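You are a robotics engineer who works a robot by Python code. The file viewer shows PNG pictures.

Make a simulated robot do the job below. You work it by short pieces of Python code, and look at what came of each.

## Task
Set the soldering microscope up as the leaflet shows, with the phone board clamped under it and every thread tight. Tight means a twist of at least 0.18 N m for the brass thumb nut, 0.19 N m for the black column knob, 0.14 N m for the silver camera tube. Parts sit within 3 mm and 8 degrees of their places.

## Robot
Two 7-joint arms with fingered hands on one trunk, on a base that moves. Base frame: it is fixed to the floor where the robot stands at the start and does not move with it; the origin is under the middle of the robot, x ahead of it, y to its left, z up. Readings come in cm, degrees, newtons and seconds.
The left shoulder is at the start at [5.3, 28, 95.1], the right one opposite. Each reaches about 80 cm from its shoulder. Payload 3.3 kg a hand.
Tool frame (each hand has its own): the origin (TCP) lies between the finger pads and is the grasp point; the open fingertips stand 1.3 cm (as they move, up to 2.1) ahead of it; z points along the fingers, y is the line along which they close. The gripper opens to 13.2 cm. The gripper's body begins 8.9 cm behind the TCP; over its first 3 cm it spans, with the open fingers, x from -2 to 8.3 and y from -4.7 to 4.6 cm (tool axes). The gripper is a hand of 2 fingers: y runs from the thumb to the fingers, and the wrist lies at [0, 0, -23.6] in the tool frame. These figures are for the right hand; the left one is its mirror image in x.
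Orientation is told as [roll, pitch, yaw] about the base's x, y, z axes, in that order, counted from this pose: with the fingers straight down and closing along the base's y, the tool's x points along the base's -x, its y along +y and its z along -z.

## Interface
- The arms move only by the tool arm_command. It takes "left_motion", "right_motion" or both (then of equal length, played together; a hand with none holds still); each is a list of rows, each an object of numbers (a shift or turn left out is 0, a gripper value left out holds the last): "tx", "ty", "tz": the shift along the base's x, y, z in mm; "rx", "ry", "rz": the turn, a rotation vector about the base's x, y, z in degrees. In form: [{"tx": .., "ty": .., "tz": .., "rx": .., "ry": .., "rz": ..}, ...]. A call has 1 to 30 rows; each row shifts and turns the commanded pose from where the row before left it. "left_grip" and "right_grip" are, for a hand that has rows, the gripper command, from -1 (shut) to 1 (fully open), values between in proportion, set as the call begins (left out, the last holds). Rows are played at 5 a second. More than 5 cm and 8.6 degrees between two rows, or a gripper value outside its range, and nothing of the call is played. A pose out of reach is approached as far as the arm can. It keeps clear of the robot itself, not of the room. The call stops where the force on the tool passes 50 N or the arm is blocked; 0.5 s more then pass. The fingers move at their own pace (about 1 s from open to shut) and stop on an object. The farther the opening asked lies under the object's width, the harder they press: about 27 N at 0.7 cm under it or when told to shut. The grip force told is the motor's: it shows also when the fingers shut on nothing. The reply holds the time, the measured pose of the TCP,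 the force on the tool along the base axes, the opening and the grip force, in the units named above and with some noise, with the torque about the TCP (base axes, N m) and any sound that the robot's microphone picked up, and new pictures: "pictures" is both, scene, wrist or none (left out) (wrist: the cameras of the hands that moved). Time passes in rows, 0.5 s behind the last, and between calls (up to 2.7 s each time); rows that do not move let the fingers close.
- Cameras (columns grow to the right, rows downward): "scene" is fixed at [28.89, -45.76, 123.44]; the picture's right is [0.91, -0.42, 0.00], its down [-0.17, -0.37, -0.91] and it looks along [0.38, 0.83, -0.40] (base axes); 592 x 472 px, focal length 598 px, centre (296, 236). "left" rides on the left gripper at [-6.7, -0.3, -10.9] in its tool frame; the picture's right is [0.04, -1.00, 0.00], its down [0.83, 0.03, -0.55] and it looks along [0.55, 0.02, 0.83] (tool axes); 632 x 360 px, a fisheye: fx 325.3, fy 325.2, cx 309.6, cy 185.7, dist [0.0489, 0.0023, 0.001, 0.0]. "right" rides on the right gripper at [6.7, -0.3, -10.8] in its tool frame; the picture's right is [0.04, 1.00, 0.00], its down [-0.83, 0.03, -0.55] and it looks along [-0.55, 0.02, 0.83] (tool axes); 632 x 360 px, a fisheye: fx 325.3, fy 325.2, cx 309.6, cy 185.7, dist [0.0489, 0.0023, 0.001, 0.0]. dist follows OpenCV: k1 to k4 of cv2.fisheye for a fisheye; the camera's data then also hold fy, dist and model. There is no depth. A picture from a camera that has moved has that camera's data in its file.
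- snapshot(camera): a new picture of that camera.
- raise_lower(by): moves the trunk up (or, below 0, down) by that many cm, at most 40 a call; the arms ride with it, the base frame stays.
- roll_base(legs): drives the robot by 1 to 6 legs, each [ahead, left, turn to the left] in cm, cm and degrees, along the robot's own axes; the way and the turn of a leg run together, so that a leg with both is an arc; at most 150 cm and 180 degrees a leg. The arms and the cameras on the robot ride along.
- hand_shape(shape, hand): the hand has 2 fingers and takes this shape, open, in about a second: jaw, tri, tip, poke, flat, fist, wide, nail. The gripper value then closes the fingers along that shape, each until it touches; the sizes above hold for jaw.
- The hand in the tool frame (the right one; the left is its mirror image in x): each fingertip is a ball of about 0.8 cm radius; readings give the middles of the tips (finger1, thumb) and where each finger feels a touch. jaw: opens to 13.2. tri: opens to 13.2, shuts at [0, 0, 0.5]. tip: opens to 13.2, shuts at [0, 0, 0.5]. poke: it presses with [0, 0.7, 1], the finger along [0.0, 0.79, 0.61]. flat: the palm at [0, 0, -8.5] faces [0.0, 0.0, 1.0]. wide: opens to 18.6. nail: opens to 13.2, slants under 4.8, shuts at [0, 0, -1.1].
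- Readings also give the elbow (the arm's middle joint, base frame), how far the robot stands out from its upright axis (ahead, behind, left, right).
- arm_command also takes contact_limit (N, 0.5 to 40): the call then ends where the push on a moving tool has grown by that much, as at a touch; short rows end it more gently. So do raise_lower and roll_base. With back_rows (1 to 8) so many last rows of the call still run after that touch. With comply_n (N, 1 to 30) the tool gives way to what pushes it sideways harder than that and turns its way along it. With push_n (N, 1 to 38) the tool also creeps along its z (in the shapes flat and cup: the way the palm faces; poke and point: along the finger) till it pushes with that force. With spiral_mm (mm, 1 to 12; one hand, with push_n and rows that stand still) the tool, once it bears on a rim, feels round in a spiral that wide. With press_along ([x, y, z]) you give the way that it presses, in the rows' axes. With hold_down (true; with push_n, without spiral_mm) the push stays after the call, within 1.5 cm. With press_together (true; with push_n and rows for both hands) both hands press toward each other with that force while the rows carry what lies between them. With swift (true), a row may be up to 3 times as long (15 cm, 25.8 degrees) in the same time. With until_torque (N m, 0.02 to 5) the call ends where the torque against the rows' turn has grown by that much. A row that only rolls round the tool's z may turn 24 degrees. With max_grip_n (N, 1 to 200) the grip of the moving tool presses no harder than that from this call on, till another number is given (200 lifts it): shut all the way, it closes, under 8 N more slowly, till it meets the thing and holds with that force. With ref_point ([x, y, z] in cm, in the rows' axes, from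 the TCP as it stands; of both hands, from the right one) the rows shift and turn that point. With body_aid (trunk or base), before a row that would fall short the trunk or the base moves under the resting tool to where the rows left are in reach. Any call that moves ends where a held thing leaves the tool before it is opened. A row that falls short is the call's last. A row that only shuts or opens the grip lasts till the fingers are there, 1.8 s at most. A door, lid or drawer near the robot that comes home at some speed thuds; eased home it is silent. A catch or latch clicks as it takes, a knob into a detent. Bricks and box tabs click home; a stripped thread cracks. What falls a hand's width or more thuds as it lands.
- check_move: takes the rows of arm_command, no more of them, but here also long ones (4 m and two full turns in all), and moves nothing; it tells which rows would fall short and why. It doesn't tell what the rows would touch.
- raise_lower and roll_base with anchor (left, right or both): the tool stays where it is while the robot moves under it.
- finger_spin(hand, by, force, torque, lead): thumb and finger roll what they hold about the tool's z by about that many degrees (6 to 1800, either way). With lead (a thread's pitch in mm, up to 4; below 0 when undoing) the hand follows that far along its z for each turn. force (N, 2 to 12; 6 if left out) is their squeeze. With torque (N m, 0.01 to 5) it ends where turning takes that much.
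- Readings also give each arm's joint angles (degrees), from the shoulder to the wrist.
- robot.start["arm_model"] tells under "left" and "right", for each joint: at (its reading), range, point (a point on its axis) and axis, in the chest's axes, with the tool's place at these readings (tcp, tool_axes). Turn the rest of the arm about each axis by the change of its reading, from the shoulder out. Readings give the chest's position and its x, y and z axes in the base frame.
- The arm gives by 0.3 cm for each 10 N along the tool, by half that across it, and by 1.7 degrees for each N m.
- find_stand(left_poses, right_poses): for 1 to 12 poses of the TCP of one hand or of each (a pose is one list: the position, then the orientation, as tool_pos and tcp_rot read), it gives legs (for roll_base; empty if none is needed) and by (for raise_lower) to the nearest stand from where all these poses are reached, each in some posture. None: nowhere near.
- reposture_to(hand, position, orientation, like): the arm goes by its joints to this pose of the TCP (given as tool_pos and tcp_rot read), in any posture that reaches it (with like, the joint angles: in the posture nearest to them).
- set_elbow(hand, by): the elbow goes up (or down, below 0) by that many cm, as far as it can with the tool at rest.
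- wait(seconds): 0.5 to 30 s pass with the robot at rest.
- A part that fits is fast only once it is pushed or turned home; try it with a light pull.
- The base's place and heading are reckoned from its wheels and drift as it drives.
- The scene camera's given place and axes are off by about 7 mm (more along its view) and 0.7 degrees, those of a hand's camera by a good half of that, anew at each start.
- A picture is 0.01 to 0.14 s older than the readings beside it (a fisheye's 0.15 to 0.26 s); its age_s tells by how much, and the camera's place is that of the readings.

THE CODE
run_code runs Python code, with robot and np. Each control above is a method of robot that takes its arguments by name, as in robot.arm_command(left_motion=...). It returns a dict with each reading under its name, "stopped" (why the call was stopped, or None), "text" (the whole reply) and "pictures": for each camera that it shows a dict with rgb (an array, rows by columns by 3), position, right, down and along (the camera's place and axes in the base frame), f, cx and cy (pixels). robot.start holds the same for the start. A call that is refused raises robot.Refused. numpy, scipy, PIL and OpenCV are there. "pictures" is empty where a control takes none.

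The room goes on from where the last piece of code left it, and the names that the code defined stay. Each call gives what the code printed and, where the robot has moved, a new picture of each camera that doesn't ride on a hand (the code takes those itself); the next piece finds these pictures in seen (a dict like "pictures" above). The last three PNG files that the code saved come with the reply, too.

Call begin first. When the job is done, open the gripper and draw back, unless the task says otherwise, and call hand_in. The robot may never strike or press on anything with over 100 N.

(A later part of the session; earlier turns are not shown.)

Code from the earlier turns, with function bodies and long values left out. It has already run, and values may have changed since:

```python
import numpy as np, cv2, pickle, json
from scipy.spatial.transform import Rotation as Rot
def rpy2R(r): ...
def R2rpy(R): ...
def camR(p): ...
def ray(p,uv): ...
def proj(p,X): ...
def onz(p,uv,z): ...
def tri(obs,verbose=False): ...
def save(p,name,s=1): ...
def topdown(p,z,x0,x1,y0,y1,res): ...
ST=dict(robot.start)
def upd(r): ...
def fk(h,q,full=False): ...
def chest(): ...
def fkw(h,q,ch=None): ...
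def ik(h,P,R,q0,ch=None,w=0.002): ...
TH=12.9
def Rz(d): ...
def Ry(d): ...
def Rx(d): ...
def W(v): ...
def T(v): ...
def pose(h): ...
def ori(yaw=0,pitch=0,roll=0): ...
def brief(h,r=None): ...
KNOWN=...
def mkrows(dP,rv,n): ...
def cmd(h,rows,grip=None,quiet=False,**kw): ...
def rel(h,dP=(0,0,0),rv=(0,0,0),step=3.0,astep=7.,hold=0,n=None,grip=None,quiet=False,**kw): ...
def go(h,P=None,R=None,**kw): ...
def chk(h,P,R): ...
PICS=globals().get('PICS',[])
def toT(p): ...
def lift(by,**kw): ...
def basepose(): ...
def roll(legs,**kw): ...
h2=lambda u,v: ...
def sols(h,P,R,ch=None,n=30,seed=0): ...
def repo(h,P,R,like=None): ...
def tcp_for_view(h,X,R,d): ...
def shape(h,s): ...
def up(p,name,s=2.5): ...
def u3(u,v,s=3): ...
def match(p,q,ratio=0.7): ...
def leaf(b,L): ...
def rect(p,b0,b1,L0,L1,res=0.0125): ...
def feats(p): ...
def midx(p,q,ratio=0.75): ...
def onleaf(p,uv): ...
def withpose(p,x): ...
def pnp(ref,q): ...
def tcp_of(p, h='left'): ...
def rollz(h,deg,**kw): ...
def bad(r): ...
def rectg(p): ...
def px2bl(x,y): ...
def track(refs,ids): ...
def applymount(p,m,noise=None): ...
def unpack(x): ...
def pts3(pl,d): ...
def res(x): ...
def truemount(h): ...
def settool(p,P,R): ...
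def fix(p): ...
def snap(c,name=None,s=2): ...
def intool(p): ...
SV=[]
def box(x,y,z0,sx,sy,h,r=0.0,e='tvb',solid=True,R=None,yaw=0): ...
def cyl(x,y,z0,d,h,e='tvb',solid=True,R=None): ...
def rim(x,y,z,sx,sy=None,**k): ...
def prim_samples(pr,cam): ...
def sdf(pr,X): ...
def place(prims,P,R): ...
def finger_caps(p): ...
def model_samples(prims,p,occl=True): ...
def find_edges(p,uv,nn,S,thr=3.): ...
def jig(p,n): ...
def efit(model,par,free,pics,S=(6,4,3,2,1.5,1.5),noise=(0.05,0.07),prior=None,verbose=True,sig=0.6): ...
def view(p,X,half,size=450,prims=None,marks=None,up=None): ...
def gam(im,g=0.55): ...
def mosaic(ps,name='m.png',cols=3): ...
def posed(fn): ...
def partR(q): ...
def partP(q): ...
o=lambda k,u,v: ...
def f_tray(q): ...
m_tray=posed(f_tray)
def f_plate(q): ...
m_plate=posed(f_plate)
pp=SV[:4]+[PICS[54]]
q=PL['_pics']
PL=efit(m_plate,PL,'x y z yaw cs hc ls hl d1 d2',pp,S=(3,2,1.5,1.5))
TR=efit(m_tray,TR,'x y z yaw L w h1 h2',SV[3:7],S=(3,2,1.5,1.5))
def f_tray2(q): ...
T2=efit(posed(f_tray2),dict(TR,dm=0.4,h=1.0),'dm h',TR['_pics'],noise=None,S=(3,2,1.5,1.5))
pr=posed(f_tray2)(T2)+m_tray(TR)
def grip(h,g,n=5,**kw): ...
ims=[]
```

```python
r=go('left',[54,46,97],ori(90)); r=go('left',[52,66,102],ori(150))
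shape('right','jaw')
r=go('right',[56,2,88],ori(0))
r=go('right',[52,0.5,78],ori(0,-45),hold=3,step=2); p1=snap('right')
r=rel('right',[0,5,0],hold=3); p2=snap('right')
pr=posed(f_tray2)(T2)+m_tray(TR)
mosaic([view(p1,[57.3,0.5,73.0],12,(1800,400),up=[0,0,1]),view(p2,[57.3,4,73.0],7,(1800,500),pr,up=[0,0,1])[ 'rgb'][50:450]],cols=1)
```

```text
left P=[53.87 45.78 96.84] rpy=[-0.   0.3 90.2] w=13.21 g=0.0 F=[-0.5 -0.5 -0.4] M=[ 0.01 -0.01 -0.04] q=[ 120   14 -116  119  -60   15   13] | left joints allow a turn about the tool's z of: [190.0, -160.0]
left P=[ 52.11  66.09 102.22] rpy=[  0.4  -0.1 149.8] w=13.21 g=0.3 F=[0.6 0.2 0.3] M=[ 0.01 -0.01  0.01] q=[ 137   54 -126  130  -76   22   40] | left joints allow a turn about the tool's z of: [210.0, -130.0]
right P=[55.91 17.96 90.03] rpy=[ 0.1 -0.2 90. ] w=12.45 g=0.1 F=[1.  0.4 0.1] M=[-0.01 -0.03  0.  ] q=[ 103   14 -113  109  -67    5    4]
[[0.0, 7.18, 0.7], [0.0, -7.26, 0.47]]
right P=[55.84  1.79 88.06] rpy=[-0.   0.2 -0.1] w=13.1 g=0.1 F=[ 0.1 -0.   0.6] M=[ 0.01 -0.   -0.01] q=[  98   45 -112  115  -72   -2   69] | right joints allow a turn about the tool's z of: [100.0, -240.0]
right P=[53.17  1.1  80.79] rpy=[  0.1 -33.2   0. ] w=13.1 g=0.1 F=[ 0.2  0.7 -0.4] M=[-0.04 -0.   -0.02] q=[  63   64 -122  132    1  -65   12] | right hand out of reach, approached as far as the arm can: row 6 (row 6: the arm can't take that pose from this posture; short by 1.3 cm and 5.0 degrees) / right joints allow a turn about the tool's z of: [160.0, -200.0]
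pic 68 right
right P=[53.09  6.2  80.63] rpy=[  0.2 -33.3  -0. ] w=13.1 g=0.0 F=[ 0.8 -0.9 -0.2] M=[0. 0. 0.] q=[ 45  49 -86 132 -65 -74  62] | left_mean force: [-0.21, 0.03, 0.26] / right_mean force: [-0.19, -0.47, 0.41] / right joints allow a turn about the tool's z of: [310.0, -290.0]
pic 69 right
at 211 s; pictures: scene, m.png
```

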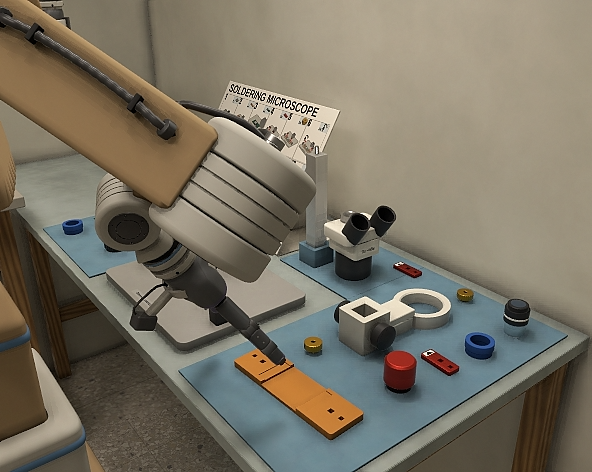

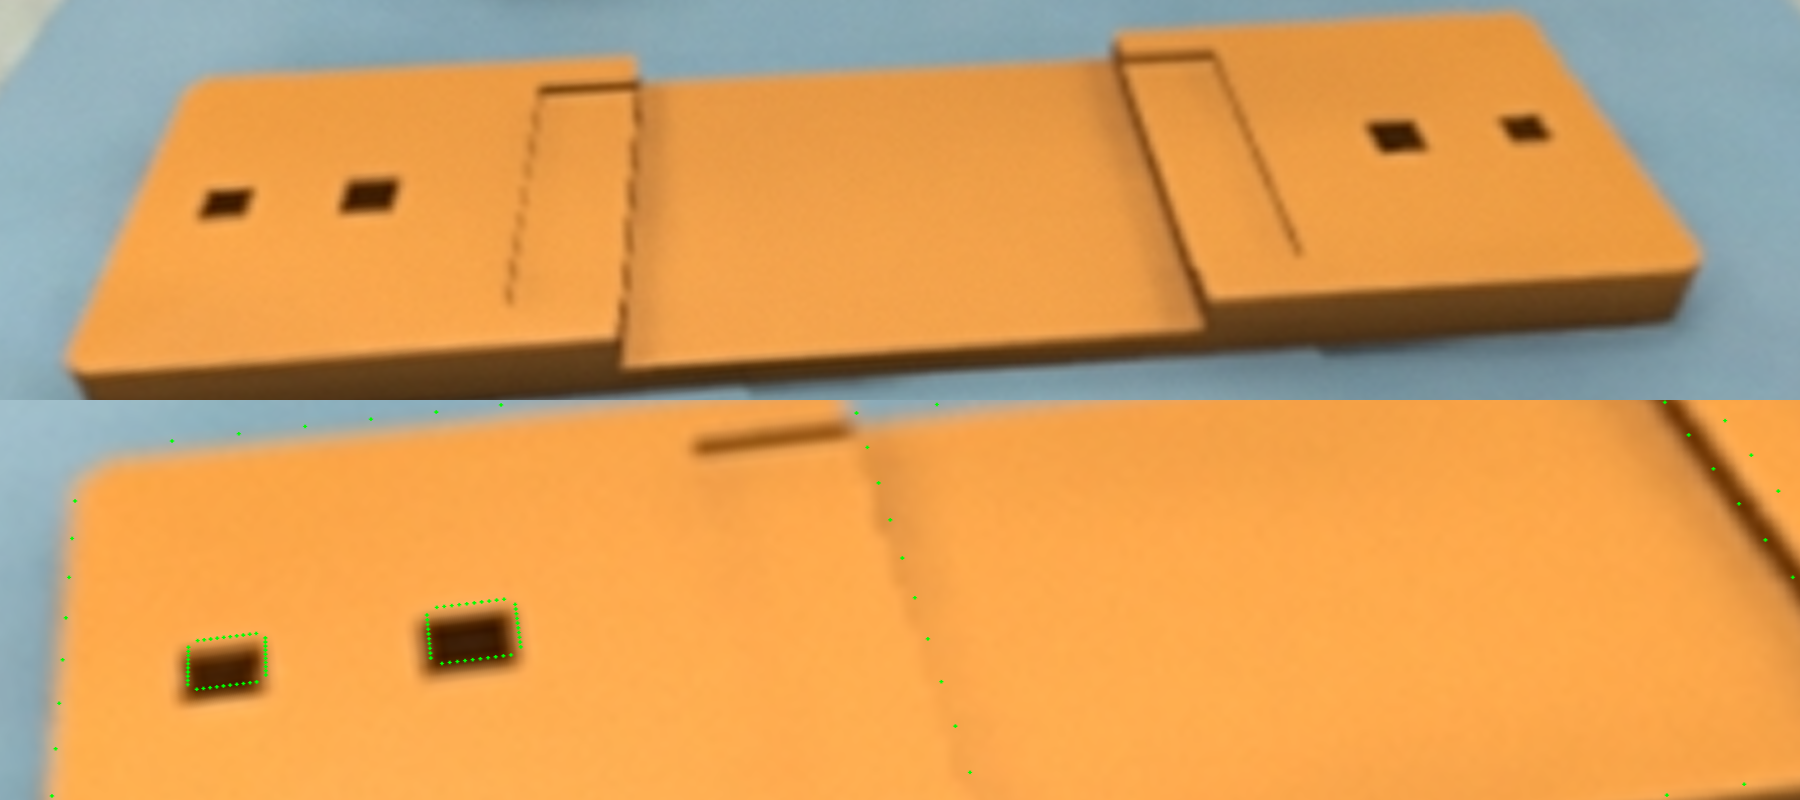

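```python
lib6=r'''
OFF=globals().get('OFF',np.zeros(3))
def Tp(v): return T(v)+OFF
def Wp(v): return W(np.asarray(v,float)-OFF)
def pose(h): return Tp(ST[h+'_tool_pos']),Rz(-TH)@rpy2R(ST[h+'_tcp_rot'])
def toT(p):
    q=dict(p); q['position']=Tp(p['position'])
    for k in('right','down','along'): q[k]=T(p[k])
    return q
def basepose():
    x,y,hd=ST['robot x, y, heading']; return np.r_[Tp([x,y,0])[:2],hd-TH]
EST={}
def rvec(R): return Rot.from_matrix(R).as_rotvec(degrees=True)
def rmat(v): return Rot.from_rotvec(v,degrees=True).as_matrix()
def est(h):
    P,R=pose(h)
    if h not in EST or np.linalg.norm(EST[h][0]-P)>0.35 or np.linalg.norm(rvec(EST[h][1]@R.T))>1.0: EST[h]=(P,R)
    return EST[h]
def blend(h,P,R,k):
    P0,R0_=est(h); EST[h]=(P0+k*(P-P0),rmat(k*rvec(R@R0_.T))@R0_)
def cmd(h,rows,grip=None,quiet=False,**kw):
    a={h+'_motion':rows}; P,R=est(h)
    if grip is not None: a[h+'_grip']=float(grip)
    r=upd(robot.arm_command(**a,**kw))
    if bad(r) or any(k in kw for k in('push_n','comply_n','ref_point')) or 'touch' in r['text'].split('trunk travel')[0].split('right_elbow')[-1]: EST[h]=pose(h)
    else:
        for w in rows:
            P=P+T([w.get('tx',0),w.get('ty',0),w.get('tz',0)])/10; R=rmat(T([w.get('rx',0),w.get('ry',0),w.get('rz',0)]))@R
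        EST[h]=(P,R); blend(h,*pose(h),0.3)
    if not quiet: brief(h,r)
    return r
def rel(h,dP=(0,0,0),rv=(0,0,0),step=3.0,astep=7.,hold=0,n=None,grip=None,quiet=False,**kw):
    dP=np.array(dP,float); rv=np.array(rv,float)
    n=n or max(1,int(np.ceil(max(np.linalg.norm(dP)/step,np.linalg.norm(rv)/astep))))
    rows=mkrows(dP,rv,n)+[{'tx':0.0}]*hold
    while rows:
        r=cmd(h,rows[:30],grip,quiet=True,**kw); rows=rows[30:]
        if bad(r): break
    if not quiet: brief(h,r)
    return r
def go(h,P=None,R=None,**kw):
    P0,R_=est(h)
    dP=np.zeros(3) if P is None else np.array([P0[i] if P[i] is None else P[i] for i in range(3)],float)-P0
    rv=np.zeros(3) if R is None else rvec(R@R_.T)
    return rel(h,dP,rv,**kw)
class Halt(Exception): pass
def G(h,P=None,R=None,**kw):
    r=go(h,P,R,**kw)
    if bad(r):
        if kw.get('quiet'): brief(h,r)
        raise Halt('move fell short or was stopped')
    return r
def repo(h,P,R,like=None):
    r=upd(robot.reposture_to(hand=h,position=[float(x) for x in Wp(P)],orientation=[float(x) for x in R2rpy(Rz(TH)@R)],**({} if like is None else {'like':[float(x) for x in like]})))
    EST.pop(h,None); brief(h,r); return r
def armpts(h):
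    pts=fkw(h,ST[h+'_joint angles'])[2]; return np.array([Tp(x) for x in pts[[1,3,4,5]]])
def brief(h,r=None):
    P,R=pose(h); F=ST[h+'_contact_force']; ex=[]
    if r is not None:
        ex=[l for l in r['text'].split('\n') if not any(l.startswith(k) for k in KNOWN)]
        if h+'_mean force' in r: F=r[h+'_mean force']
    s=f"{h[0]} P={P} rpy={R2rpy(R).round(1)} w={ST[h+'_gripper_width']} g={ST[h+'_grasp_force']} F={T(F).round(1)} M={T(ST[h+'_ft_torque'])} q={np.round(ST[h+'_joint angles']).astype(int).tolist()}"
    if r is not None and r.get('stopped'): s+=' STOP:'+str(r['stopped'])
    if ex: s+=' | '+' / '.join(ex)
    print(s)
KNOWN+=['left_mean','right_mean','left joints allow','right joints allow']
def snap(c,name=None,s=2):
    p=toT(robot.snapshot(camera=c)['pictures'][c]); p['cam']=c
    if c!='scene': p['pose']=pose(c); p['w']=ST[c+'_gripper_width']; p['tips']=ST[c+'_fingertips']
    p['base']=ST['robot x, y, heading']; p['id']=len(PICS); p=fix(p); PICS.append(p)
    if c!='scene': blend(c,*p['tool'],0.3)
    if name: save(p,name,s)
    return p
def gw(w): return float(np.clip(w/6.6-1,-1,1))
'''
open('lib6.py','w').write(lib6); exec(lib6)
T2=efit(posed(f_tray2),dict(TR,dm=0.5,h=0.9),'x y z dm h',[p1,p2]+SV[3:6],S=(4,3,2,1.5,1.5),prior=dict(x=.03,y=.03,z=.03))
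print(armpts('right'))
r=go('right',[58,4,88],ori(0),step=2); print(armpts('right'))
```

```text
x=57.306(2) y=0.464(2) z=73.383(3) dm=0.423(4) h=0.847(5) | med 0.16px n=243/250 inl=0.87
[[ 24.23   3.36 123.32]
 [ 39.27 -16.62 108.13]
 [ 43.83   2.66 105.33]
 [ 39.87   5.91 100.45]]
r P=[57.8   3.96 87.86] rpy=[0.  0.  0.1] w=13.1 g=0.1 F=[-0.2  0.   0.1] M=[0.06 0.03 0.02] q=[89, 41, -100, 108, -80, -5, 67]
[[ 24.39   3.31 123.38]
 [ 48.25 -13.6  122.2 ]
 [ 58.16   3.41 118.65]
 [ 57.65   3.65 111.6 ]]
at 212 s; pictures: scene
```

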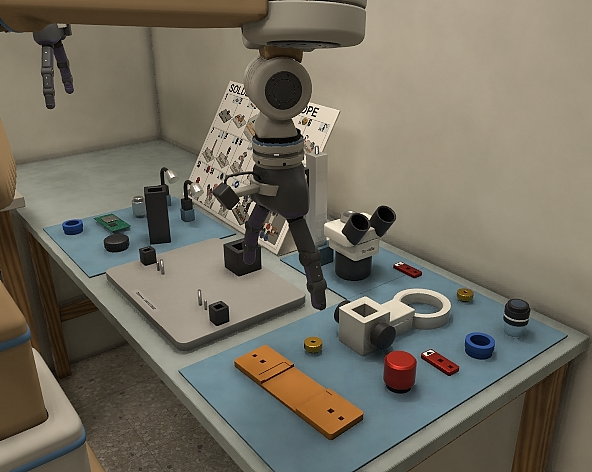

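```python
gp=partP(TR)+Rz(TR['yaw'])@[0,-4.25,0]
G('right',[gp[0],gp[1],82],ori(94),grip=gw(7.4),hold=2)
G('right',[gp[0],gp[1],75.2],ori(94),hold=3,step=1.5); p=snap('right')
t=efit(m_tray,TR,'x y z yaw',[p],noise=None)
r=rel('right',[0,0,-2.0],n=16,contact_limit=3); print(ST['right_fingertips'])
p=snap('right'); save(p['rgb'],'r.png',2)
```

```text
r P=[57.58 -3.94 81.9 ] rpy=[ 0.2  0.1 93.8] w=7.42 g=0.1 F=[ 0.1  0.2 -0.6] M=[-0.01 -0.02  0.01] q=[93, 48, -121, 102, -61, -4, -42]
r P=[57.71 -3.85 75.15] rpy=[ 0.2  0.1 93.7] w=7.42 g=0.1 F=[ 0.2 -0.2 -0.3] M=[-0.02 -0.01  0.02] q=[82, 44, -122, 91, -52, -7, -47]
x=57.202(0) y=0.382(0) z=73.440(1) yaw=3.922(3) | med 0.19px n=225/240 inl=0.99
r P=[57.65 -3.8  73.65] rpy=[ 0.3  0.1 93.7] w=7.46 g=0.1 F=[-1.4 -0.5  0.8] M=[-0.01  0.08  0.03] q=[80, 43, -122, 88, -50, -7, -48] STOP:stopped in row 14 (right hand): the force on the tool changed by as much as was asked; the commanded pose now lies on the row's line, as far along as the tool got | right_touch: [[-0.06, 4.79, 1.43], -] / stopped in row 14 (right hand): the force on the tool changed by as much as was asked; the commanded pose now lies on the row's line, as far along as the tool got
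[[0.03, 4.65, 0.52], [0.05, -4.39, 0.49]]
at 221 s; pictures: scene, r.png
```

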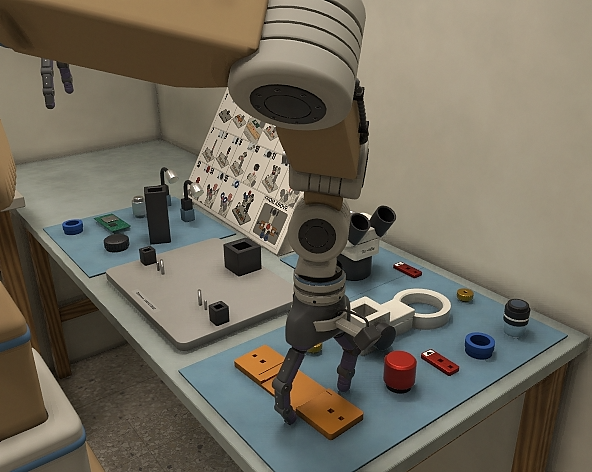

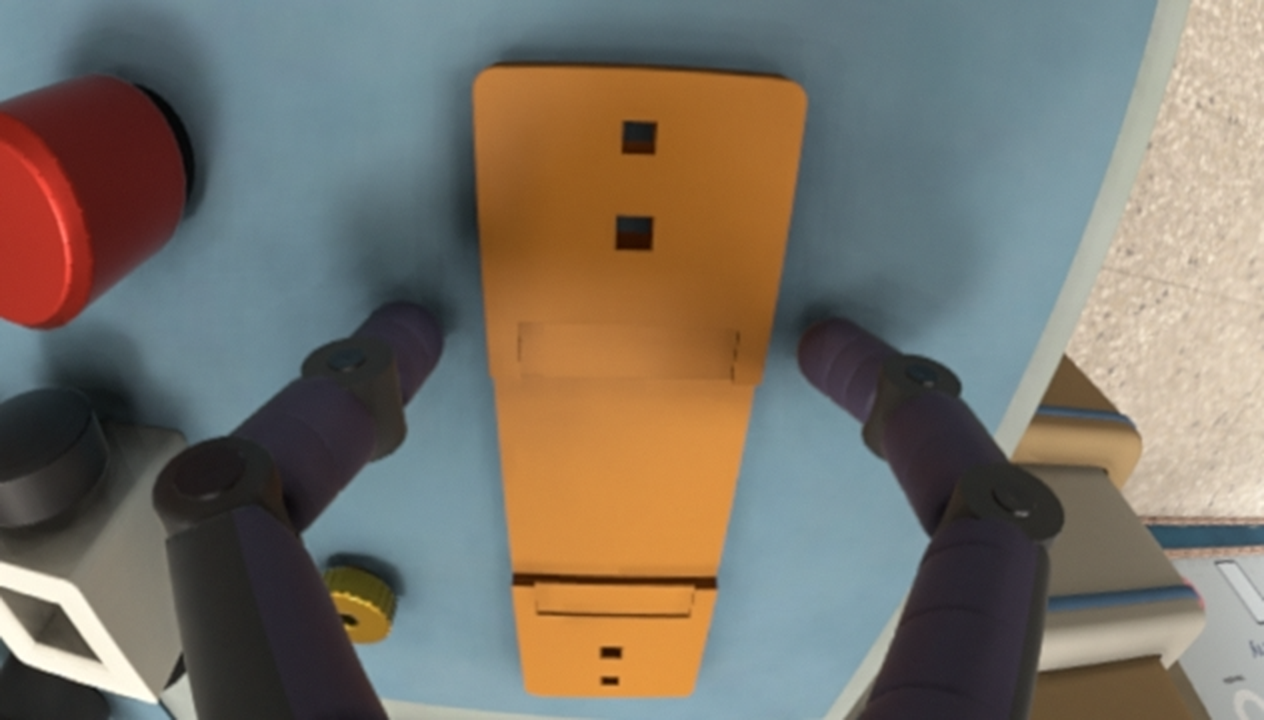

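```python
def to_tool(q,tool):
    # part pose (world) -> params in a tool-fixed frame
    P,R=tool; x=R.T@(partP(q)-P); return dict(q,x=x[0],y=x[1],z=x[2],R0=R.T@partR(q),rx=0,ry=0,yaw=0)
def to_world(q,tool):
    P,R=tool; x=P+R@partP(q); Rw=R@partR(q); e=Rot.from_matrix(Rw).as_euler('XYZ',degrees=True)
    return dict(q,x=x[0],y=x[1],z=x[2],R0=np.eye(3),rx=e[0],ry=e[1],yaw=e[2])
def show(q,n=''): print(n,partP(q),'rx,ry,yaw',np.array([q.get('rx',0),q.get('ry',0),q.get('yaw',0)]))
def inhand(model,q,p,free='x y z rx ry yaw',**kw):
    o=efit(model,q,free,[intool(p)],noise=None,**kw); show(to_world(o,est(p['cam'])),'  world'); return o
TI=inhand(m_tray,to_tool(TR,p['tool']),p)
r=grip('right',-1,n=7); print(ST['right_fingertips'])
p=snap('right'); TI=inhand(m_tray,TI,p)
r=rel('right',[0,0,1.5],n=6,hold=4); print(ST['right_fingertips'])
p=snap('right'); TI=inhand(m_tray,TI,p,S=(10,7,4,3,2,1.5))
save(view(intool(p),partP(TI),14,(900,1000),m_tray(TI)),'r.png')
```

```text
x=-4.326(1) y=0.239(0) z=0.423(1) rx=-0.060(7) ry=-0.421(39) yaw=-0.079(3) | med 0.15px n=222/240 inl=0.99
  world [57.16  0.5  73.23] rx,ry,yaw [-0.01 -0.39  3.93]
r P=[57.66 -3.77 73.63] rpy=[ 0.3  0.1 93.7] w=5.26 g=27.4 F=[-0.7 -0.1  1. ] M=[-0.02  0.12  0.01] q=[80, 43, -122, 88, -50, -7, -48] | right_touch: [[0.04, 3.44, 0.48], [0.01, -2.47, 0.38]]
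[[0.04, 3.82, 0.53], [0.07, -3.02, 0.35]]
x=-4.282(1) y=0.479(0) z=0.356(1) rx=-0.191(7) ry=-0.806(40) yaw=-0.637(3) | med 0.19px n=220/238 inl=0.98
  world [56.95  0.45 73.29] rx,ry,yaw [-0.11 -0.8   3.36]
r P=[57.71 -3.82 75.16] rpy=[-0.1 -0.3 93.8] w=5.23 g=26.3 F=[-0.  -0.1 -1.2] M=[-0.01 -0.02  0.04] q=[82, 44, -122, 92, -52, -7, -47] | right_touch: [[-0.01, 3.27, 0.47], [0.05, -2.45, 0.43]]
[[0.04, 3.82, 0.53], [0.07, -3.02, 0.35]]
x=-4.388(1) y=0.463(1) z=0.316(2) rx=-0.400(12) ry=0.518(71) yaw=-0.853(11) | med 0.32px n=151/237 inl=0.75
  world [56.98  0.54 74.86] rx,ry,yaw [-0.22  0.32  3.2 ]
at 225 s; pictures: scene, r.png
```

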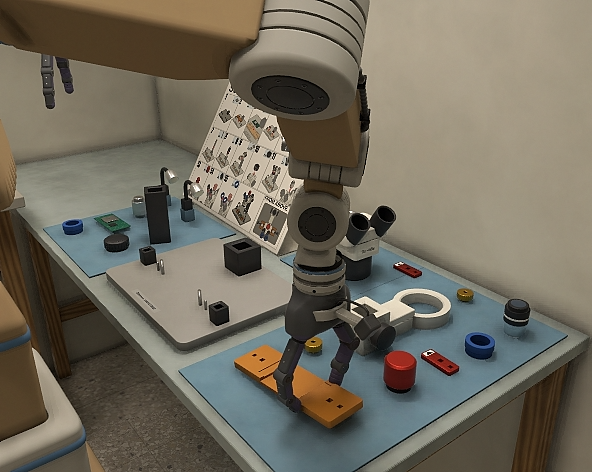

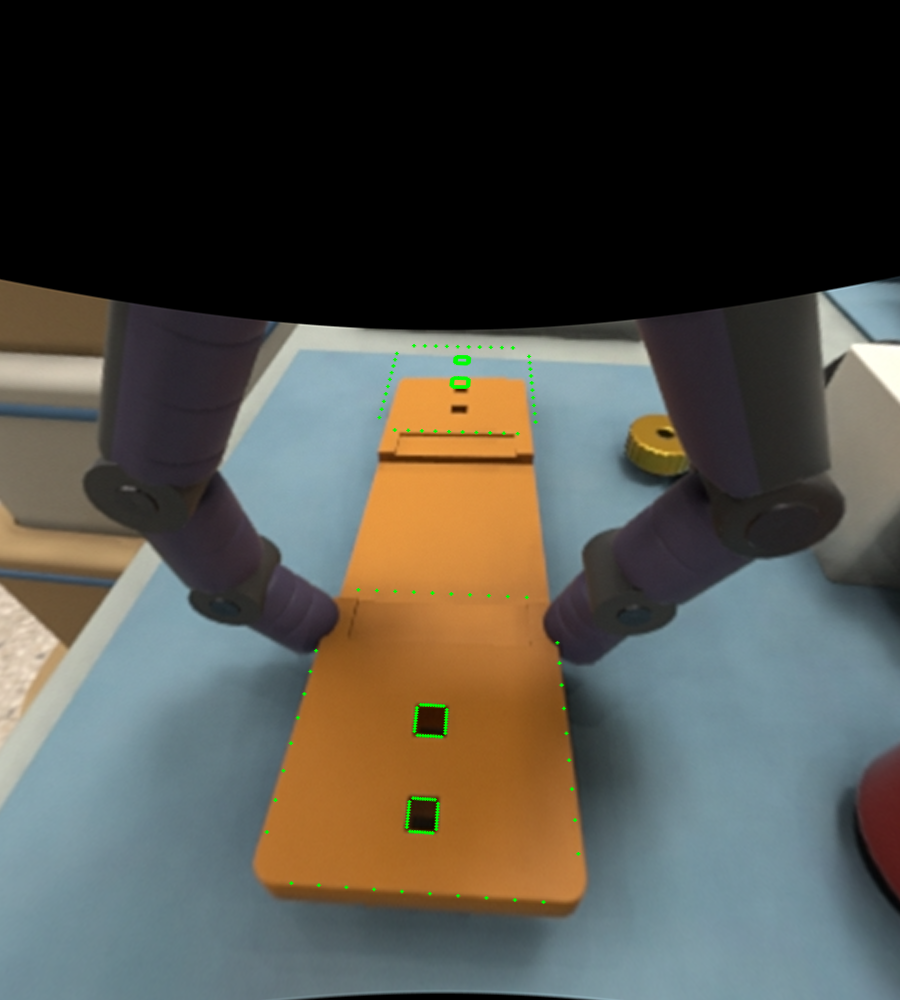

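```python
def ft(h,n=6,t=1.0):
    Fs=[];Ms=[]
    for i in range(n):
        r=upd(robot.wait(seconds=t)); Fs.append(r.get(h+'_mean force',r[h+'_contact_force'])); Ms.append(r[h+'_ft_torque'])
    F=T(np.mean(Fs,0)); M=T(np.mean(Ms,0)); print('F',F,'M',np.round(M,3).tolist(),'sd',np.std(Fs,0),np.std(Ms,0).round(3).tolist()); return F,M
ft('right',16)
p=snap('right'); TI2=inhand(m_tray,dict(TI,rx=-6,z=0.8),p,S=(10,7,4,3,2,1.5))
r=rel('right',[0,0,-1.45],n=8,hold=2,contact_limit=6)
r=grip('right',gw(7.4)); r=rel('right',[0,0,3],hold=2)
ft('right',16)
p=snap('right'); TR=efit(m_tray,TR,'x y z yaw',[p],noise=None,S=(12,8,4,3,2,1.5))
```

```text
F [ 0.   -0.01 -1.15] M [-0.028, -0.004, 0.001] sd [0.16 0.15 0.15] [0.019, 0.017, 0.019]
x=-4.272(1) y=0.415(0) z=0.841(1) rx=-6.256(6) ry=-0.178(35) yaw=-0.559(2) | med 0.17px n=221/238 inl=0.98
  world [57.05  0.43 74.34] rx,ry,yaw [-5.99 -0.85  3.46]
r P=[57.73 -3.8  73.92] rpy=[-0.1 -0.2 93.7] w=5.17 g=27.7 F=[-0.2 -0.3 -0.8] M=[ 0.04 -0.01  0.  ] q=[80, 44, -122, 89, -50, -8, -48] | right_touch: [[0.01, 3.25, 0.45], [0.06, -2.48, 0.44]]
r P=[57.72 -3.81 73.95] rpy=[-0.1 -0.2 93.7] w=7.43 g=0.1 F=[-0.2 -0.2 -0.3] M=[ 0.03 -0.01  0.02] q=[80, 44, -122, 89, -50, -8, -48]
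r P=[57.74 -3.84 76.84] rpy=[-0.2 -0.2 93.7] w=7.43 g=0.1 F=[-0.2 -0.2  0.7] M=[0.04 0.02 0.01] q=[84, 46, -121, 94, -54, -7, -46]
F [-0.01  0.03 -0.04] M [0.011, -0.006, -0.004] sd [0.17 0.16 0.12] [0.024, 0.018, 0.029]
x=57.056(0) y=0.398(1) z=73.382(1) yaw=3.325(3) | med 0.12px n=223/240 inl=0.99
at 262 s; pictures: scene
```

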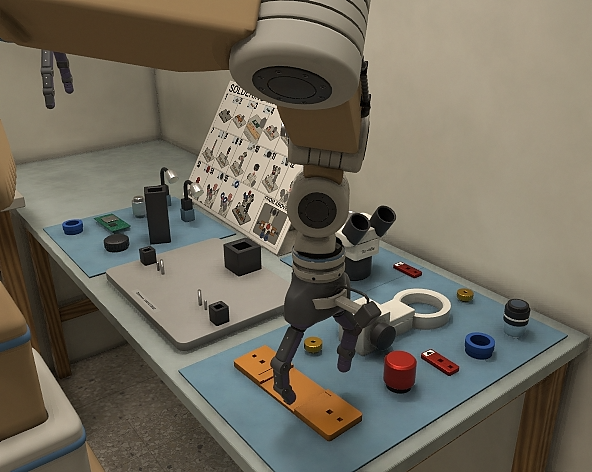

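```python
ZM=72.35
gp=partP(TR)+Rz(TR['yaw'])@[0.3,4.3,0]
G('right',[gp[0],gp[1],77],ori(90+TR['yaw']),hold=1)
r=go('right',[None,None,73.75],step=0.5,hold=2)
p=snap('right'); TI=inhand(m_tray,to_tool(TR,p['tool']),p,free='x y z yaw')
r=grip('right',-1,n=7)
G('right',[None,None,76.0],step=0.4,hold=2)
p=snap('right'); save(p,'r.png',2)
```

```text
r P=[56.91  4.49 76.91] rpy=[-0.1 -0.2 93.7] w=7.43 g=0.0 F=[ 1.1 -0.2 -0.3] M=[0.02 0.03 0.02] q=[82, 35, -117, 98, -59, -12, -32]
r P=[57.06  4.72 73.83] rpy=[ 0.   0.  93.7] w=7.43 g=0.0 F=[-0.2  0.1 -0. ] M=[-0.01  0.01  0.02] q=[79, 32, -119, 92, -54, -12, -34]
x=4.277(2) y=0.382(2) z=0.582(2) yaw=0.060(17) | med 0.12px n=110/120 inl=1.00
  world [56.97  0.39 73.21] rx,ry,yaw [0.03 0.01 3.24]
r P=[57.07  4.72 73.81] rpy=[ 0.  -0.1 93.7] w=5.19 g=27.2 F=[-0.1 -0.1  0.1] M=[-0.04 -0.03  0.03] q=[78, 32, -119, 92, -54, -12, -34] | right_touch: [[0.01, 3.04, 0.52], [0.02, -2.77, 0.43]]
r P=[57.01  4.7  76.14] rpy=[-0.1 -0.1 93.7] w=5.19 g=26.9 F=[-0.3 -0.1 -0.7] M=[ 0.05 -0.02  0.  ] q=[81, 34, -118, 96, -57, -12, -32] | right_touch: [[0.05, 2.99, 0.48], [0.09, -2.83, 0.5]]
at 269 s; pictures: scene, r.png
```

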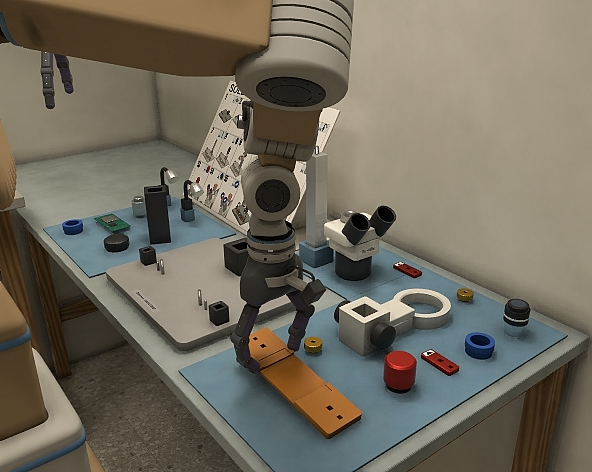

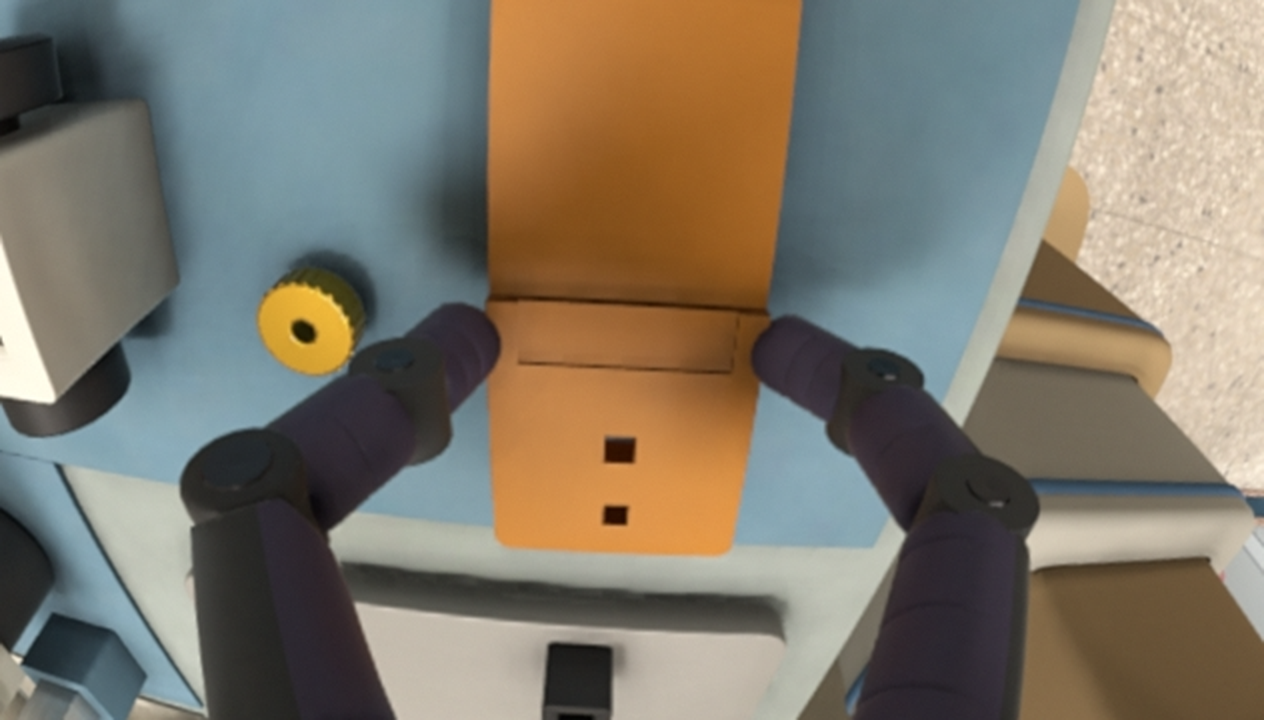

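```python
G('right',[52.3,10,76.0],ori(90.5),step=0.7,hold=1)
G('right',[52.3,14.6,76.0],ori(90.5),step=0.7,hold=2,contact_limit=5)
p=snap('right'); save(p,'r.png',2)
```

```text
r P=[52.35  9.98 75.92] rpy=[ 0.2  0.2 90.2] w=5.17 g=27.4 F=[ 0.3  1.4 -1.2] M=[ 0.01  0.04 -0.01] q=[78, 28, -116, 105, -62, -19, -15] | right_touch: [[0.02, 3.0, 0.51], [-0.04, -2.84, 0.51]]
r P=[52.32 14.47 75.89] rpy=[ 0.2  0.3 90.2] w=5.18 g=26.5 F=[ 0.1  0.1 -1.5] M=[ 0.04  0.   -0.01] q=[77, 19, -114, 101, -64, -18, -9] | right_touch: [[0.05, 2.99, 0.49], [-0.04, -2.74, 0.64]]
at 275 s; pictures: scene, r.png
```

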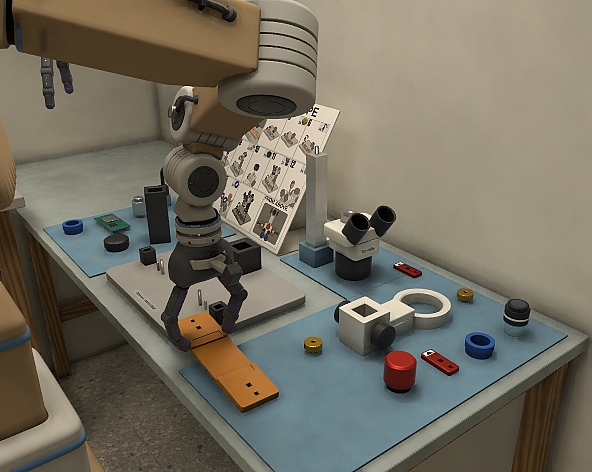

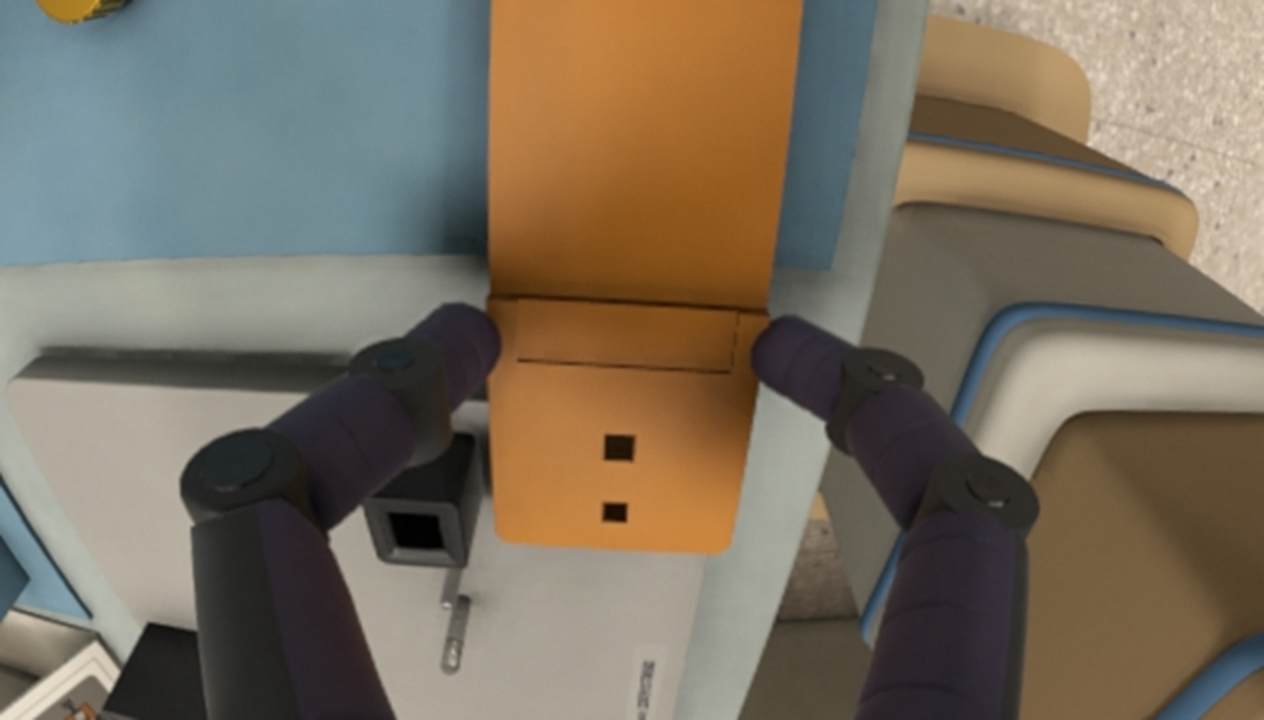

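```python
G('right',[52.3,15.6,76.0],step=0.5)
G('right',[None,None,75.15],step=0.2,hold=2)
r=grip('right',gw(7.2))
G('right',[52.2,11.4,78.5],ori(90.3),step=1,hold=2)
p=snap('right')
TR=efit(m_tray,dict(TR,x=52.1,y=11.3,z=74.15,yaw=0,rx=5.0),'x y z rx ry yaw',[p],noise=None,S=(12,8,4,3,2,1.5))
save(view(p,partP(TR),12,(900,900),m_tray(TR)),'r.png')
```

```text
r P=[52.11 15.55 75.99] rpy=[ 0.2  0.3 90.2] w=5.18 g=27.1 F=[ 0.3  0.2 -1. ] M=[ 0.01 -0.    0.02] q=[77, 17, -113, 101, -65, -18, -8] | right_touch: [[0.01, 2.96, 0.49], [-0.02, -2.8, 0.56]]
r P=[52.2  15.65 75.17] rpy=[ 0.1  0.3 90.2] w=5.2 g=27.1 F=[-0.1 -0.3  0.6] M=[-0.   -0.06  0.01] q=[76, 17, -114, 99, -64, -19, -9] | right_touch: [[-0.02, 2.94, 0.5], [0.02, -2.79, 0.42]]
r P=[52.19 15.65 75.16] rpy=[ 0.2  0.3 90.2] w=7.2 g=0.1 F=[-0.2 -0.   0.2] M=[-0.02  0.01  0.01] q=[76, 17, -114, 99, -64, -19, -9]
r P=[52.17 11.38 78.33] rpy=[ 0.1 -0.  90.4] w=7.2 g=0.1 F=[ 0.4 -0.1  0.3] M=[ 0.01 -0.    0.02] q=[81, 26, -114, 109, -65, -18, -9]
Traceback (most recent call last):
  File "code43", line 7, in <module>
    TR=efit(m_tray,dict(TR,x=52.1,y=11.3,z=74.15,yaw=0,rx=5.0),'x y z rx ry yaw',[p],noise=None,S=(12,8,4,3,2,1.5))
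KeyError: 'ry'
at 281 s; pictures: scene
```

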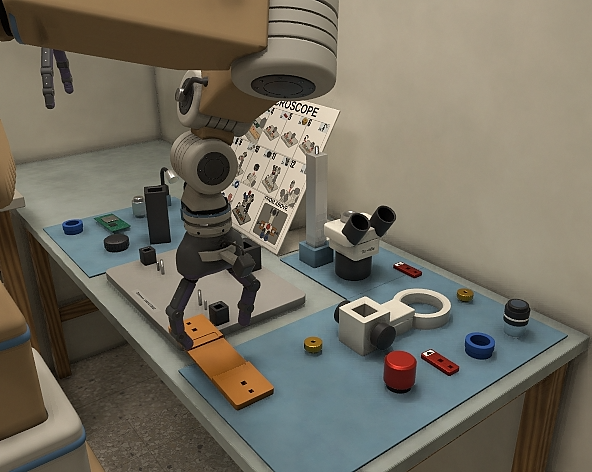

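```python
TR=efit(m_tray,dict(TR,x=52.1,y=11.3,z=74.15,yaw=0,rx=5.0,ry=0),'x y z rx ry yaw',[p],noise=None,S=(12,8,4,3,2,1.5))
save(view(p,partP(TR),10,(700,700),m_tray(TR)),'r.png')
```

```text
x=52.094(1) y=11.280(2) z=74.175(3) rx=5.143(19) ry=-0.278(71) yaw=-0.730(6) | med 0.12px n=139/139 inl=0.93
at 281 s; pictures: r.png
```

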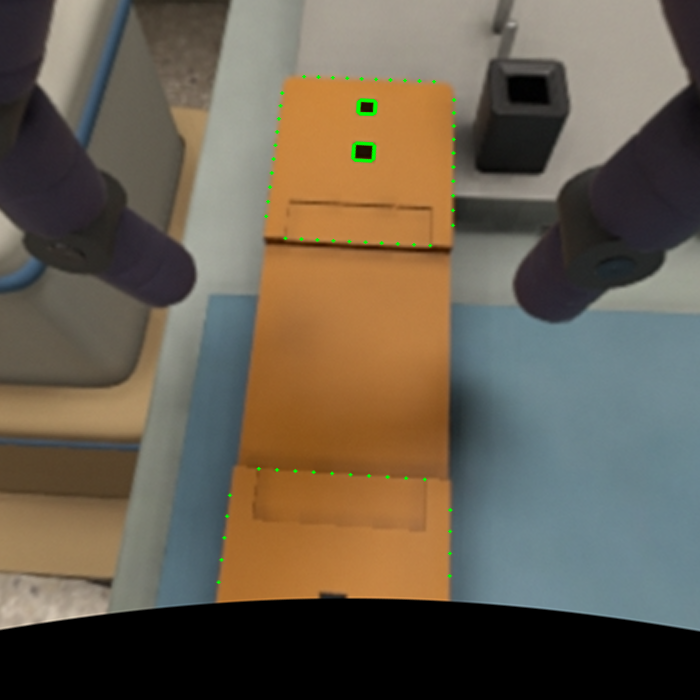

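```python
Rp=Rx(TR['rx'])@Rz(TR['yaw']); Rg=Rp@ori(90); gp=partP(TR)+Rp@[0.1,0,-0.2]
G('right',gp+[0,0,1.2],Rg,step=1,hold=1)
G('right',gp,Rg,step=0.3,hold=2)
p=snap('right'); TI=inhand(m_tray,to_tool(TR,p['tool']),p,free='x y z yaw')
print(ST['right_fingertips'])
P,R=est('right'); d=R@[TI['x'],0,TI['z']+0.22]; print(d)
if np.linalg.norm(d)>0.06: rel('right',d,hold=2)
r=grip('right',-1,n=7); print(ST['right_fingertips'])
p=snap('right'); TI=inhand(m_tray,TI,p,free='x y z yaw rx')
```

```text
r P=[52.11 11.12 75.14] rpy=[-0.2 -5.  89.4] w=7.19 g=0.0 F=[ 0.4 -0.1  0. ] M=[-0.01 -0.02  0.  ] q=[76, 31, -115, 105, -56, -20, -20]
r P=[52.19 11.4  73.95] rpy=[-0.2 -5.  89.4] w=7.19 g=0.1 F=[ 0.2  0.  -0.1] M=[0.   0.   0.01] q=[74, 30, -115, 103, -54, -20, -21]
x=-0.065(1) y=0.220(0) z=-0.202(1) yaw=0.054(3) | med 0.08px n=139/152 inl=0.95
  world [52.   11.38 74.17] rx,ry,yaw [ 5.17 -0.12 -0.72]
[[0.03, 4.4, 0.54], [0.08, -4.55, 0.37]]
[ 0.    0.07 -0.01]
r P=[52.19 11.4  73.96] rpy=[-0.3 -5.  89.4] w=7.19 g=0.0 F=[-0.   0.   0.4] M=[ 0.03  0.   -0.01] q=[74, 30, -115, 103, -54, -20, -21]
r P=[52.18 11.4  73.93] rpy=[-0.3 -5.  89.4] w=5.16 g=26.8 F=[ 0.   0.1 -0.1] M=[-0.02 -0.03  0.  ] q=[74, 30, -115, 103, -54, -20, -21] | right_touch: [[-0.01, 3.1, 0.51], [0.01, -2.77, 0.44]]
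[[0.01, 3.38, 0.49], [-0.02, -3.25, 0.4]]
x=-0.044(1) y=0.145(0) z=-0.265(1) yaw=-0.007(3) rx=-0.083(10) | med 0.11px n=138/151 inl=0.96
  world [52.08 11.41 74.22] rx,ry,yaw [ 5.05 -0.26 -0.74]
at 287 s; pictures: scene
```

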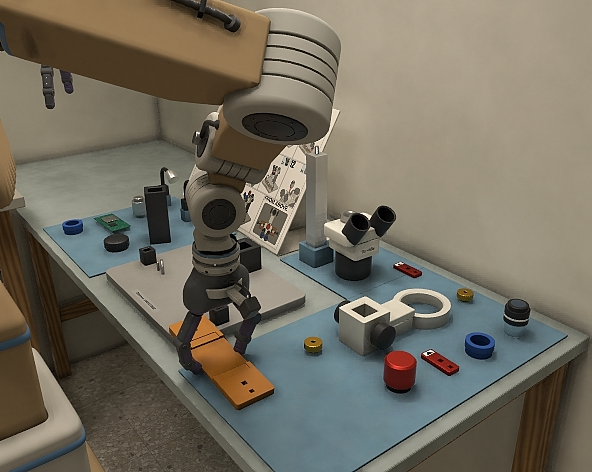

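```python
r=rel('right',[0,0,2.0],step=0.4,hold=2)
p=snap('right'); TI=inhand(m_tray,TI,p,free='x y z yaw rx')
G('right',[52.3,11.4,80],ori(90),step=0.7,hold=3)
p=snap('right'); TI=inhand(m_tray,TI,p,free='x y z yaw rx ry')
save(p,'r.png',1.5)
```

```text
r P=[52.17 11.22 75.97] rpy=[-0.3 -5.  89.4] w=5.16 g=26.8 F=[-0.2 -0.2 -0.9] M=[-0.02  0.    0.02] q=[76, 31, -114, 107, -57, -20, -18] | right_touch: [[0.06, 2.96, 0.46], [0.07, -2.81, 0.36]]
x=-0.038(1) y=0.144(0) z=-0.258(1) yaw=0.008(3) rx=0.156(10) | med 0.11px n=141/151 inl=0.94
  world [52.06 11.33 76.2 ] rx,ry,yaw [ 5.27 -0.27 -0.7 ]
r P=[52.24 11.2  79.98] rpy=[ 0.3  0.  89.9] w=5.16 g=26.9 F=[-0.1 -0.3 -1. ] M=[-0.01  0.01 -0.01] q=[84, 26, -114, 112, -67, -16, -6] | right_touch: [[0.03, 2.97, 0.43], [-0.1, -2.82, 0.39]]
x=-0.055(1) y=0.142(1) z=-0.245(1) yaw=0.028(4) rx=0.206(10) ry=0.301(41) | med 0.11px n=139/151 inl=0.96
  world [52.16 11.38 80.24] rx,ry,yaw [ 0.28  0.46 -0.14]
at 290 s; pictures: scene, r.png
```

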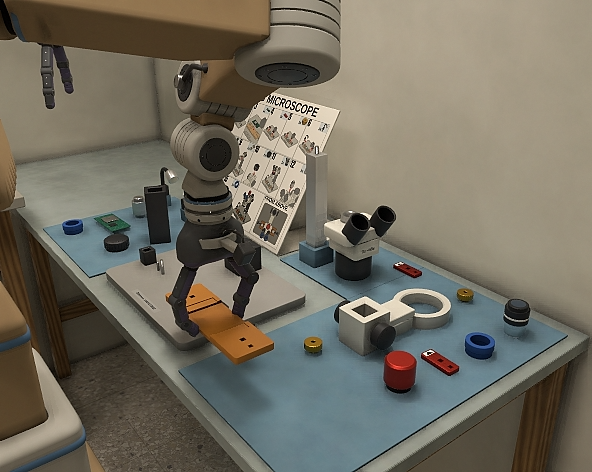

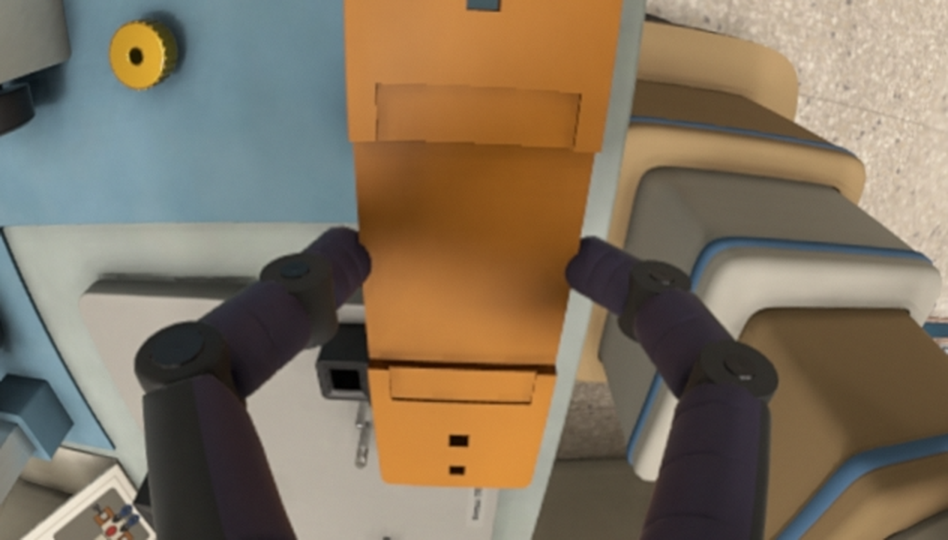

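```python
def tool_for(q_in,P,R):
    # tool pose that puts the in-hand part at world pose P,R
    Rt=R@partR(q_in).T; return np.asarray(P,float)-Rt@partP(q_in),Rt
PLP=partP(PL); PLR=Rz(PL['yaw'])
def onplate(v): return PLP+PLR@np.array(v,float)
TI['ry']=0
Pt,Rt=tool_for(TI,onplate([0,0,6.2]),PLR); G('right',Pt,Rt,step=1.5)
Pt,Rt=tool_for(TI,onplate([0,0,4.3]),PLR); G('right',Pt,Rt,step=0.6,hold=2)
G('left',[50,54,92],ori(130))
G('left',[50,49,83],ori(125,0)  ,hold=3,step=2)
pr_=snap('right'); pl_=snap('left')
mosaic([pr_,pl_],cols=2)
print(armpts('left'),armpts('right'))
```

```text
r P=[57.22 32.49 79.85] rpy=[ 0.2 -0.3 90.4] w=5.13 g=27.2 F=[-0.7 -0.  -1.3] M=[-0.02 -0.04 -0.03] q=[81, -16, -110, 62, -70, 0, -11] | right_touch: [[0.0, 2.98, 0.48], [0.07, -2.81, 0.36]]
r P=[57.26 32.47 79.39] rpy=[-0.2  0.2 90.4] w=5.13 g=27.6 F=[-0.1 -0.6 -1.5] M=[0.   0.02 0.02] q=[80, -17, -111, 60, -69, -1, -11] | right_touch: [[-0.05, 3.01, 0.53], [-0.07, -2.78, 0.42]] / right hand out of reach, approached as far as the arm can: row 2 (row 2: the arm would meet the robot's body; short by 0.5 cm and 0.0 degrees)
Traceback (most recent call last):
  File "code47", line 9, in <module>
    Pt,Rt=tool_for(TI,onplate([0,0,4.3]),PLR); G('right',Pt,Rt,step=0.6,hold=2)
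                                               ~^^^^^^^^^^^^^^^^^^^^^^^^^^^^^^^
Halt: move fell short or was stopped
at 295 s; pictures: scene
```

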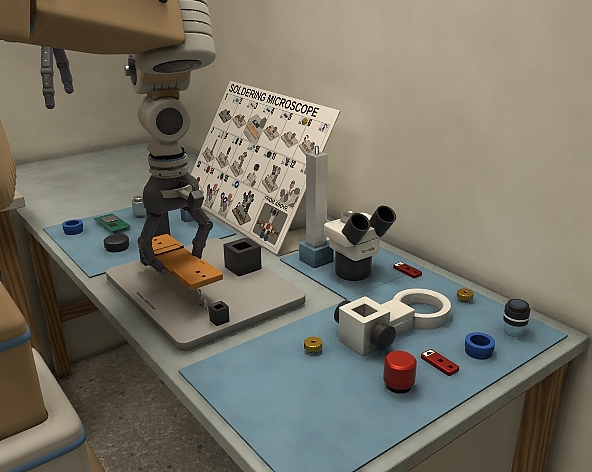

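```python
def lift(by,**kw):
    r=upd(robot.raise_lower(by=by,**kw)); EST.clear(); brief('left',r); brief('right'); print('chest',Tp(ST['chest position']),ST['trunk travel left (down, up)']); return r
rel('right',[0,0,1.5])
lift(-10,anchor='both')
Pt,Rt=tool_for(TI,onplate([0,0,0.6]),PLR); chk('right',Pt,Rt)
Pt,Rt=tool_for(TI,onplate([0,0,4.3]),PLR); G('right',Pt,Rt,step=0.6,hold=2)
print(armpts('left'),armpts('right'))
```

```text
r P=[57.33 32.52 80.87] rpy=[-0.2  0.2 90.3] w=5.13 g=27.0 F=[ 0.2  0.1 -1.8] M=[-0.01  0.02  0.02] q=[82, -16, -109, 63, -71, -1, -10] | right_touch: [[-0.03, 3.04, 0.52], [0.01, -2.81, 0.41]]
l P=[ 52.12  66.15 102.31] rpy=[  0.4  -0.1 149.8] w=13.21 g=0.2 F=[ 0.5 -0.7 -1.2] M=[-0.02  0.01 -0.02] q=[155, 49, -125, 123, -84, 40, 34] | right_touch: [[0.01, 2.97, 0.5], [0.08, -2.81, 0.41]]
r P=[57.38 32.4  81.07] rpy=[-0.2  0.2 90.3] w=5.13 g=27.4 F=[-0.2  0.4 -0.9] M=[ 0.   -0.04  0.01] q=[94, -13, -96, 75, -84, 3, -3]
chest [ 23.19  31.98 113.5 ] [-41.6, 34.5]
every row is in reach
right fingertips at the last pose, as now bent (base frame): [[45.2, 43.5, 73.5], [51.7, 45.1, 73.6]]
r P=[57.04 32.39 77.57] rpy=[-0.1  0.2 90.5] w=5.13 g=26.7 F=[ 0.1  0.2 -2.1] M=[-0.03 -0.02 -0.01] q=[95, -14, -108, 75, -72, 7, 0] | right_touch: [[-0.01, 3.04, 0.5], [-0.05, -2.85, 0.43]]
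[[ 24.77  59.53 114.02]
 [ 35.99  80.07 131.58]
 [ 47.77  63.9  131.56]
 [ 51.8   65.83 126.08]] [[ 24.88   3.49 113.95]
 [ 52.45  13.29 114.12]
 [ 55.94  32.14 108.43]
 [ 56.79  32.12 101.4 ]]
at 299 s; pictures: scene
```

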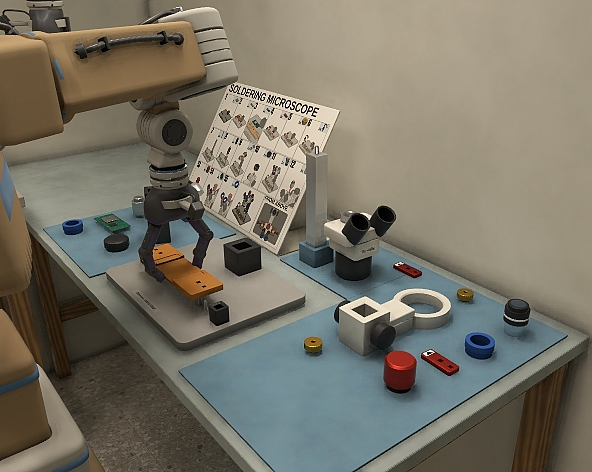

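```python
G('left',[51,54,92],ori(120))
G('left',[51,50,81],ori(112),hold=3,step=2)
pr_=snap('right'); pl_=snap('left')
STATIC=m_plate(PL)
TW=to_world(TI,est('right'))
def joint(model,q,pics,free='x y z yaw rx',static=None,**kw):
    st=STATIC if static is None else static
    return efit(lambda v:st+model(v),q,free,pics,**kw)
TW=joint(m_tray,TW,[pr_,pl_],noise=(0.08,0.1))
print('err',PLR.T@(partP(TW)-PLP),TW['yaw']-PL['yaw'])
a,b=TW['_pics']; pr=STATIC+m_tray(TW)
mosaic([view(a,[57,38,76],11,(900,700),pr),view(b,[57,37,76],10,(900,700),pr)],cols=2)
```

```text
l P=[50.88 54.05 91.98] rpy=[  0.1   0.1 119.7] w=13.21 g=0.1 F=[0.5 0.4 0.3] M=[-0.04 -0.02  0.01] q=[135, 31, -118, 135, -62, 22, 40] | right_touch: [[-0.03, 2.98, 0.48], [0.06, -2.79, 0.38]]
l P=[50.96 49.99 81.07] rpy=[ -0.1   0.  112.1] w=13.21 g=0.0 F=[ 0.1 -0.4 -0.1] M=[-0.02 -0.01  0.  ] q=[115, 18, -124, 129, -57, 1, 37] | right_touch: [[0.07, 3.02, 0.59], [0.0, -2.71, 0.44]]
x=57.154(1) y=32.381(1) z=77.917(2) yaw=0.313(6) rx=0.221(12) | med 0.15px n=481/507 inl=0.93
err [0.05 0.05 4.13] 0.07784533413188113
at 303 s; pictures: scene, m.png
```

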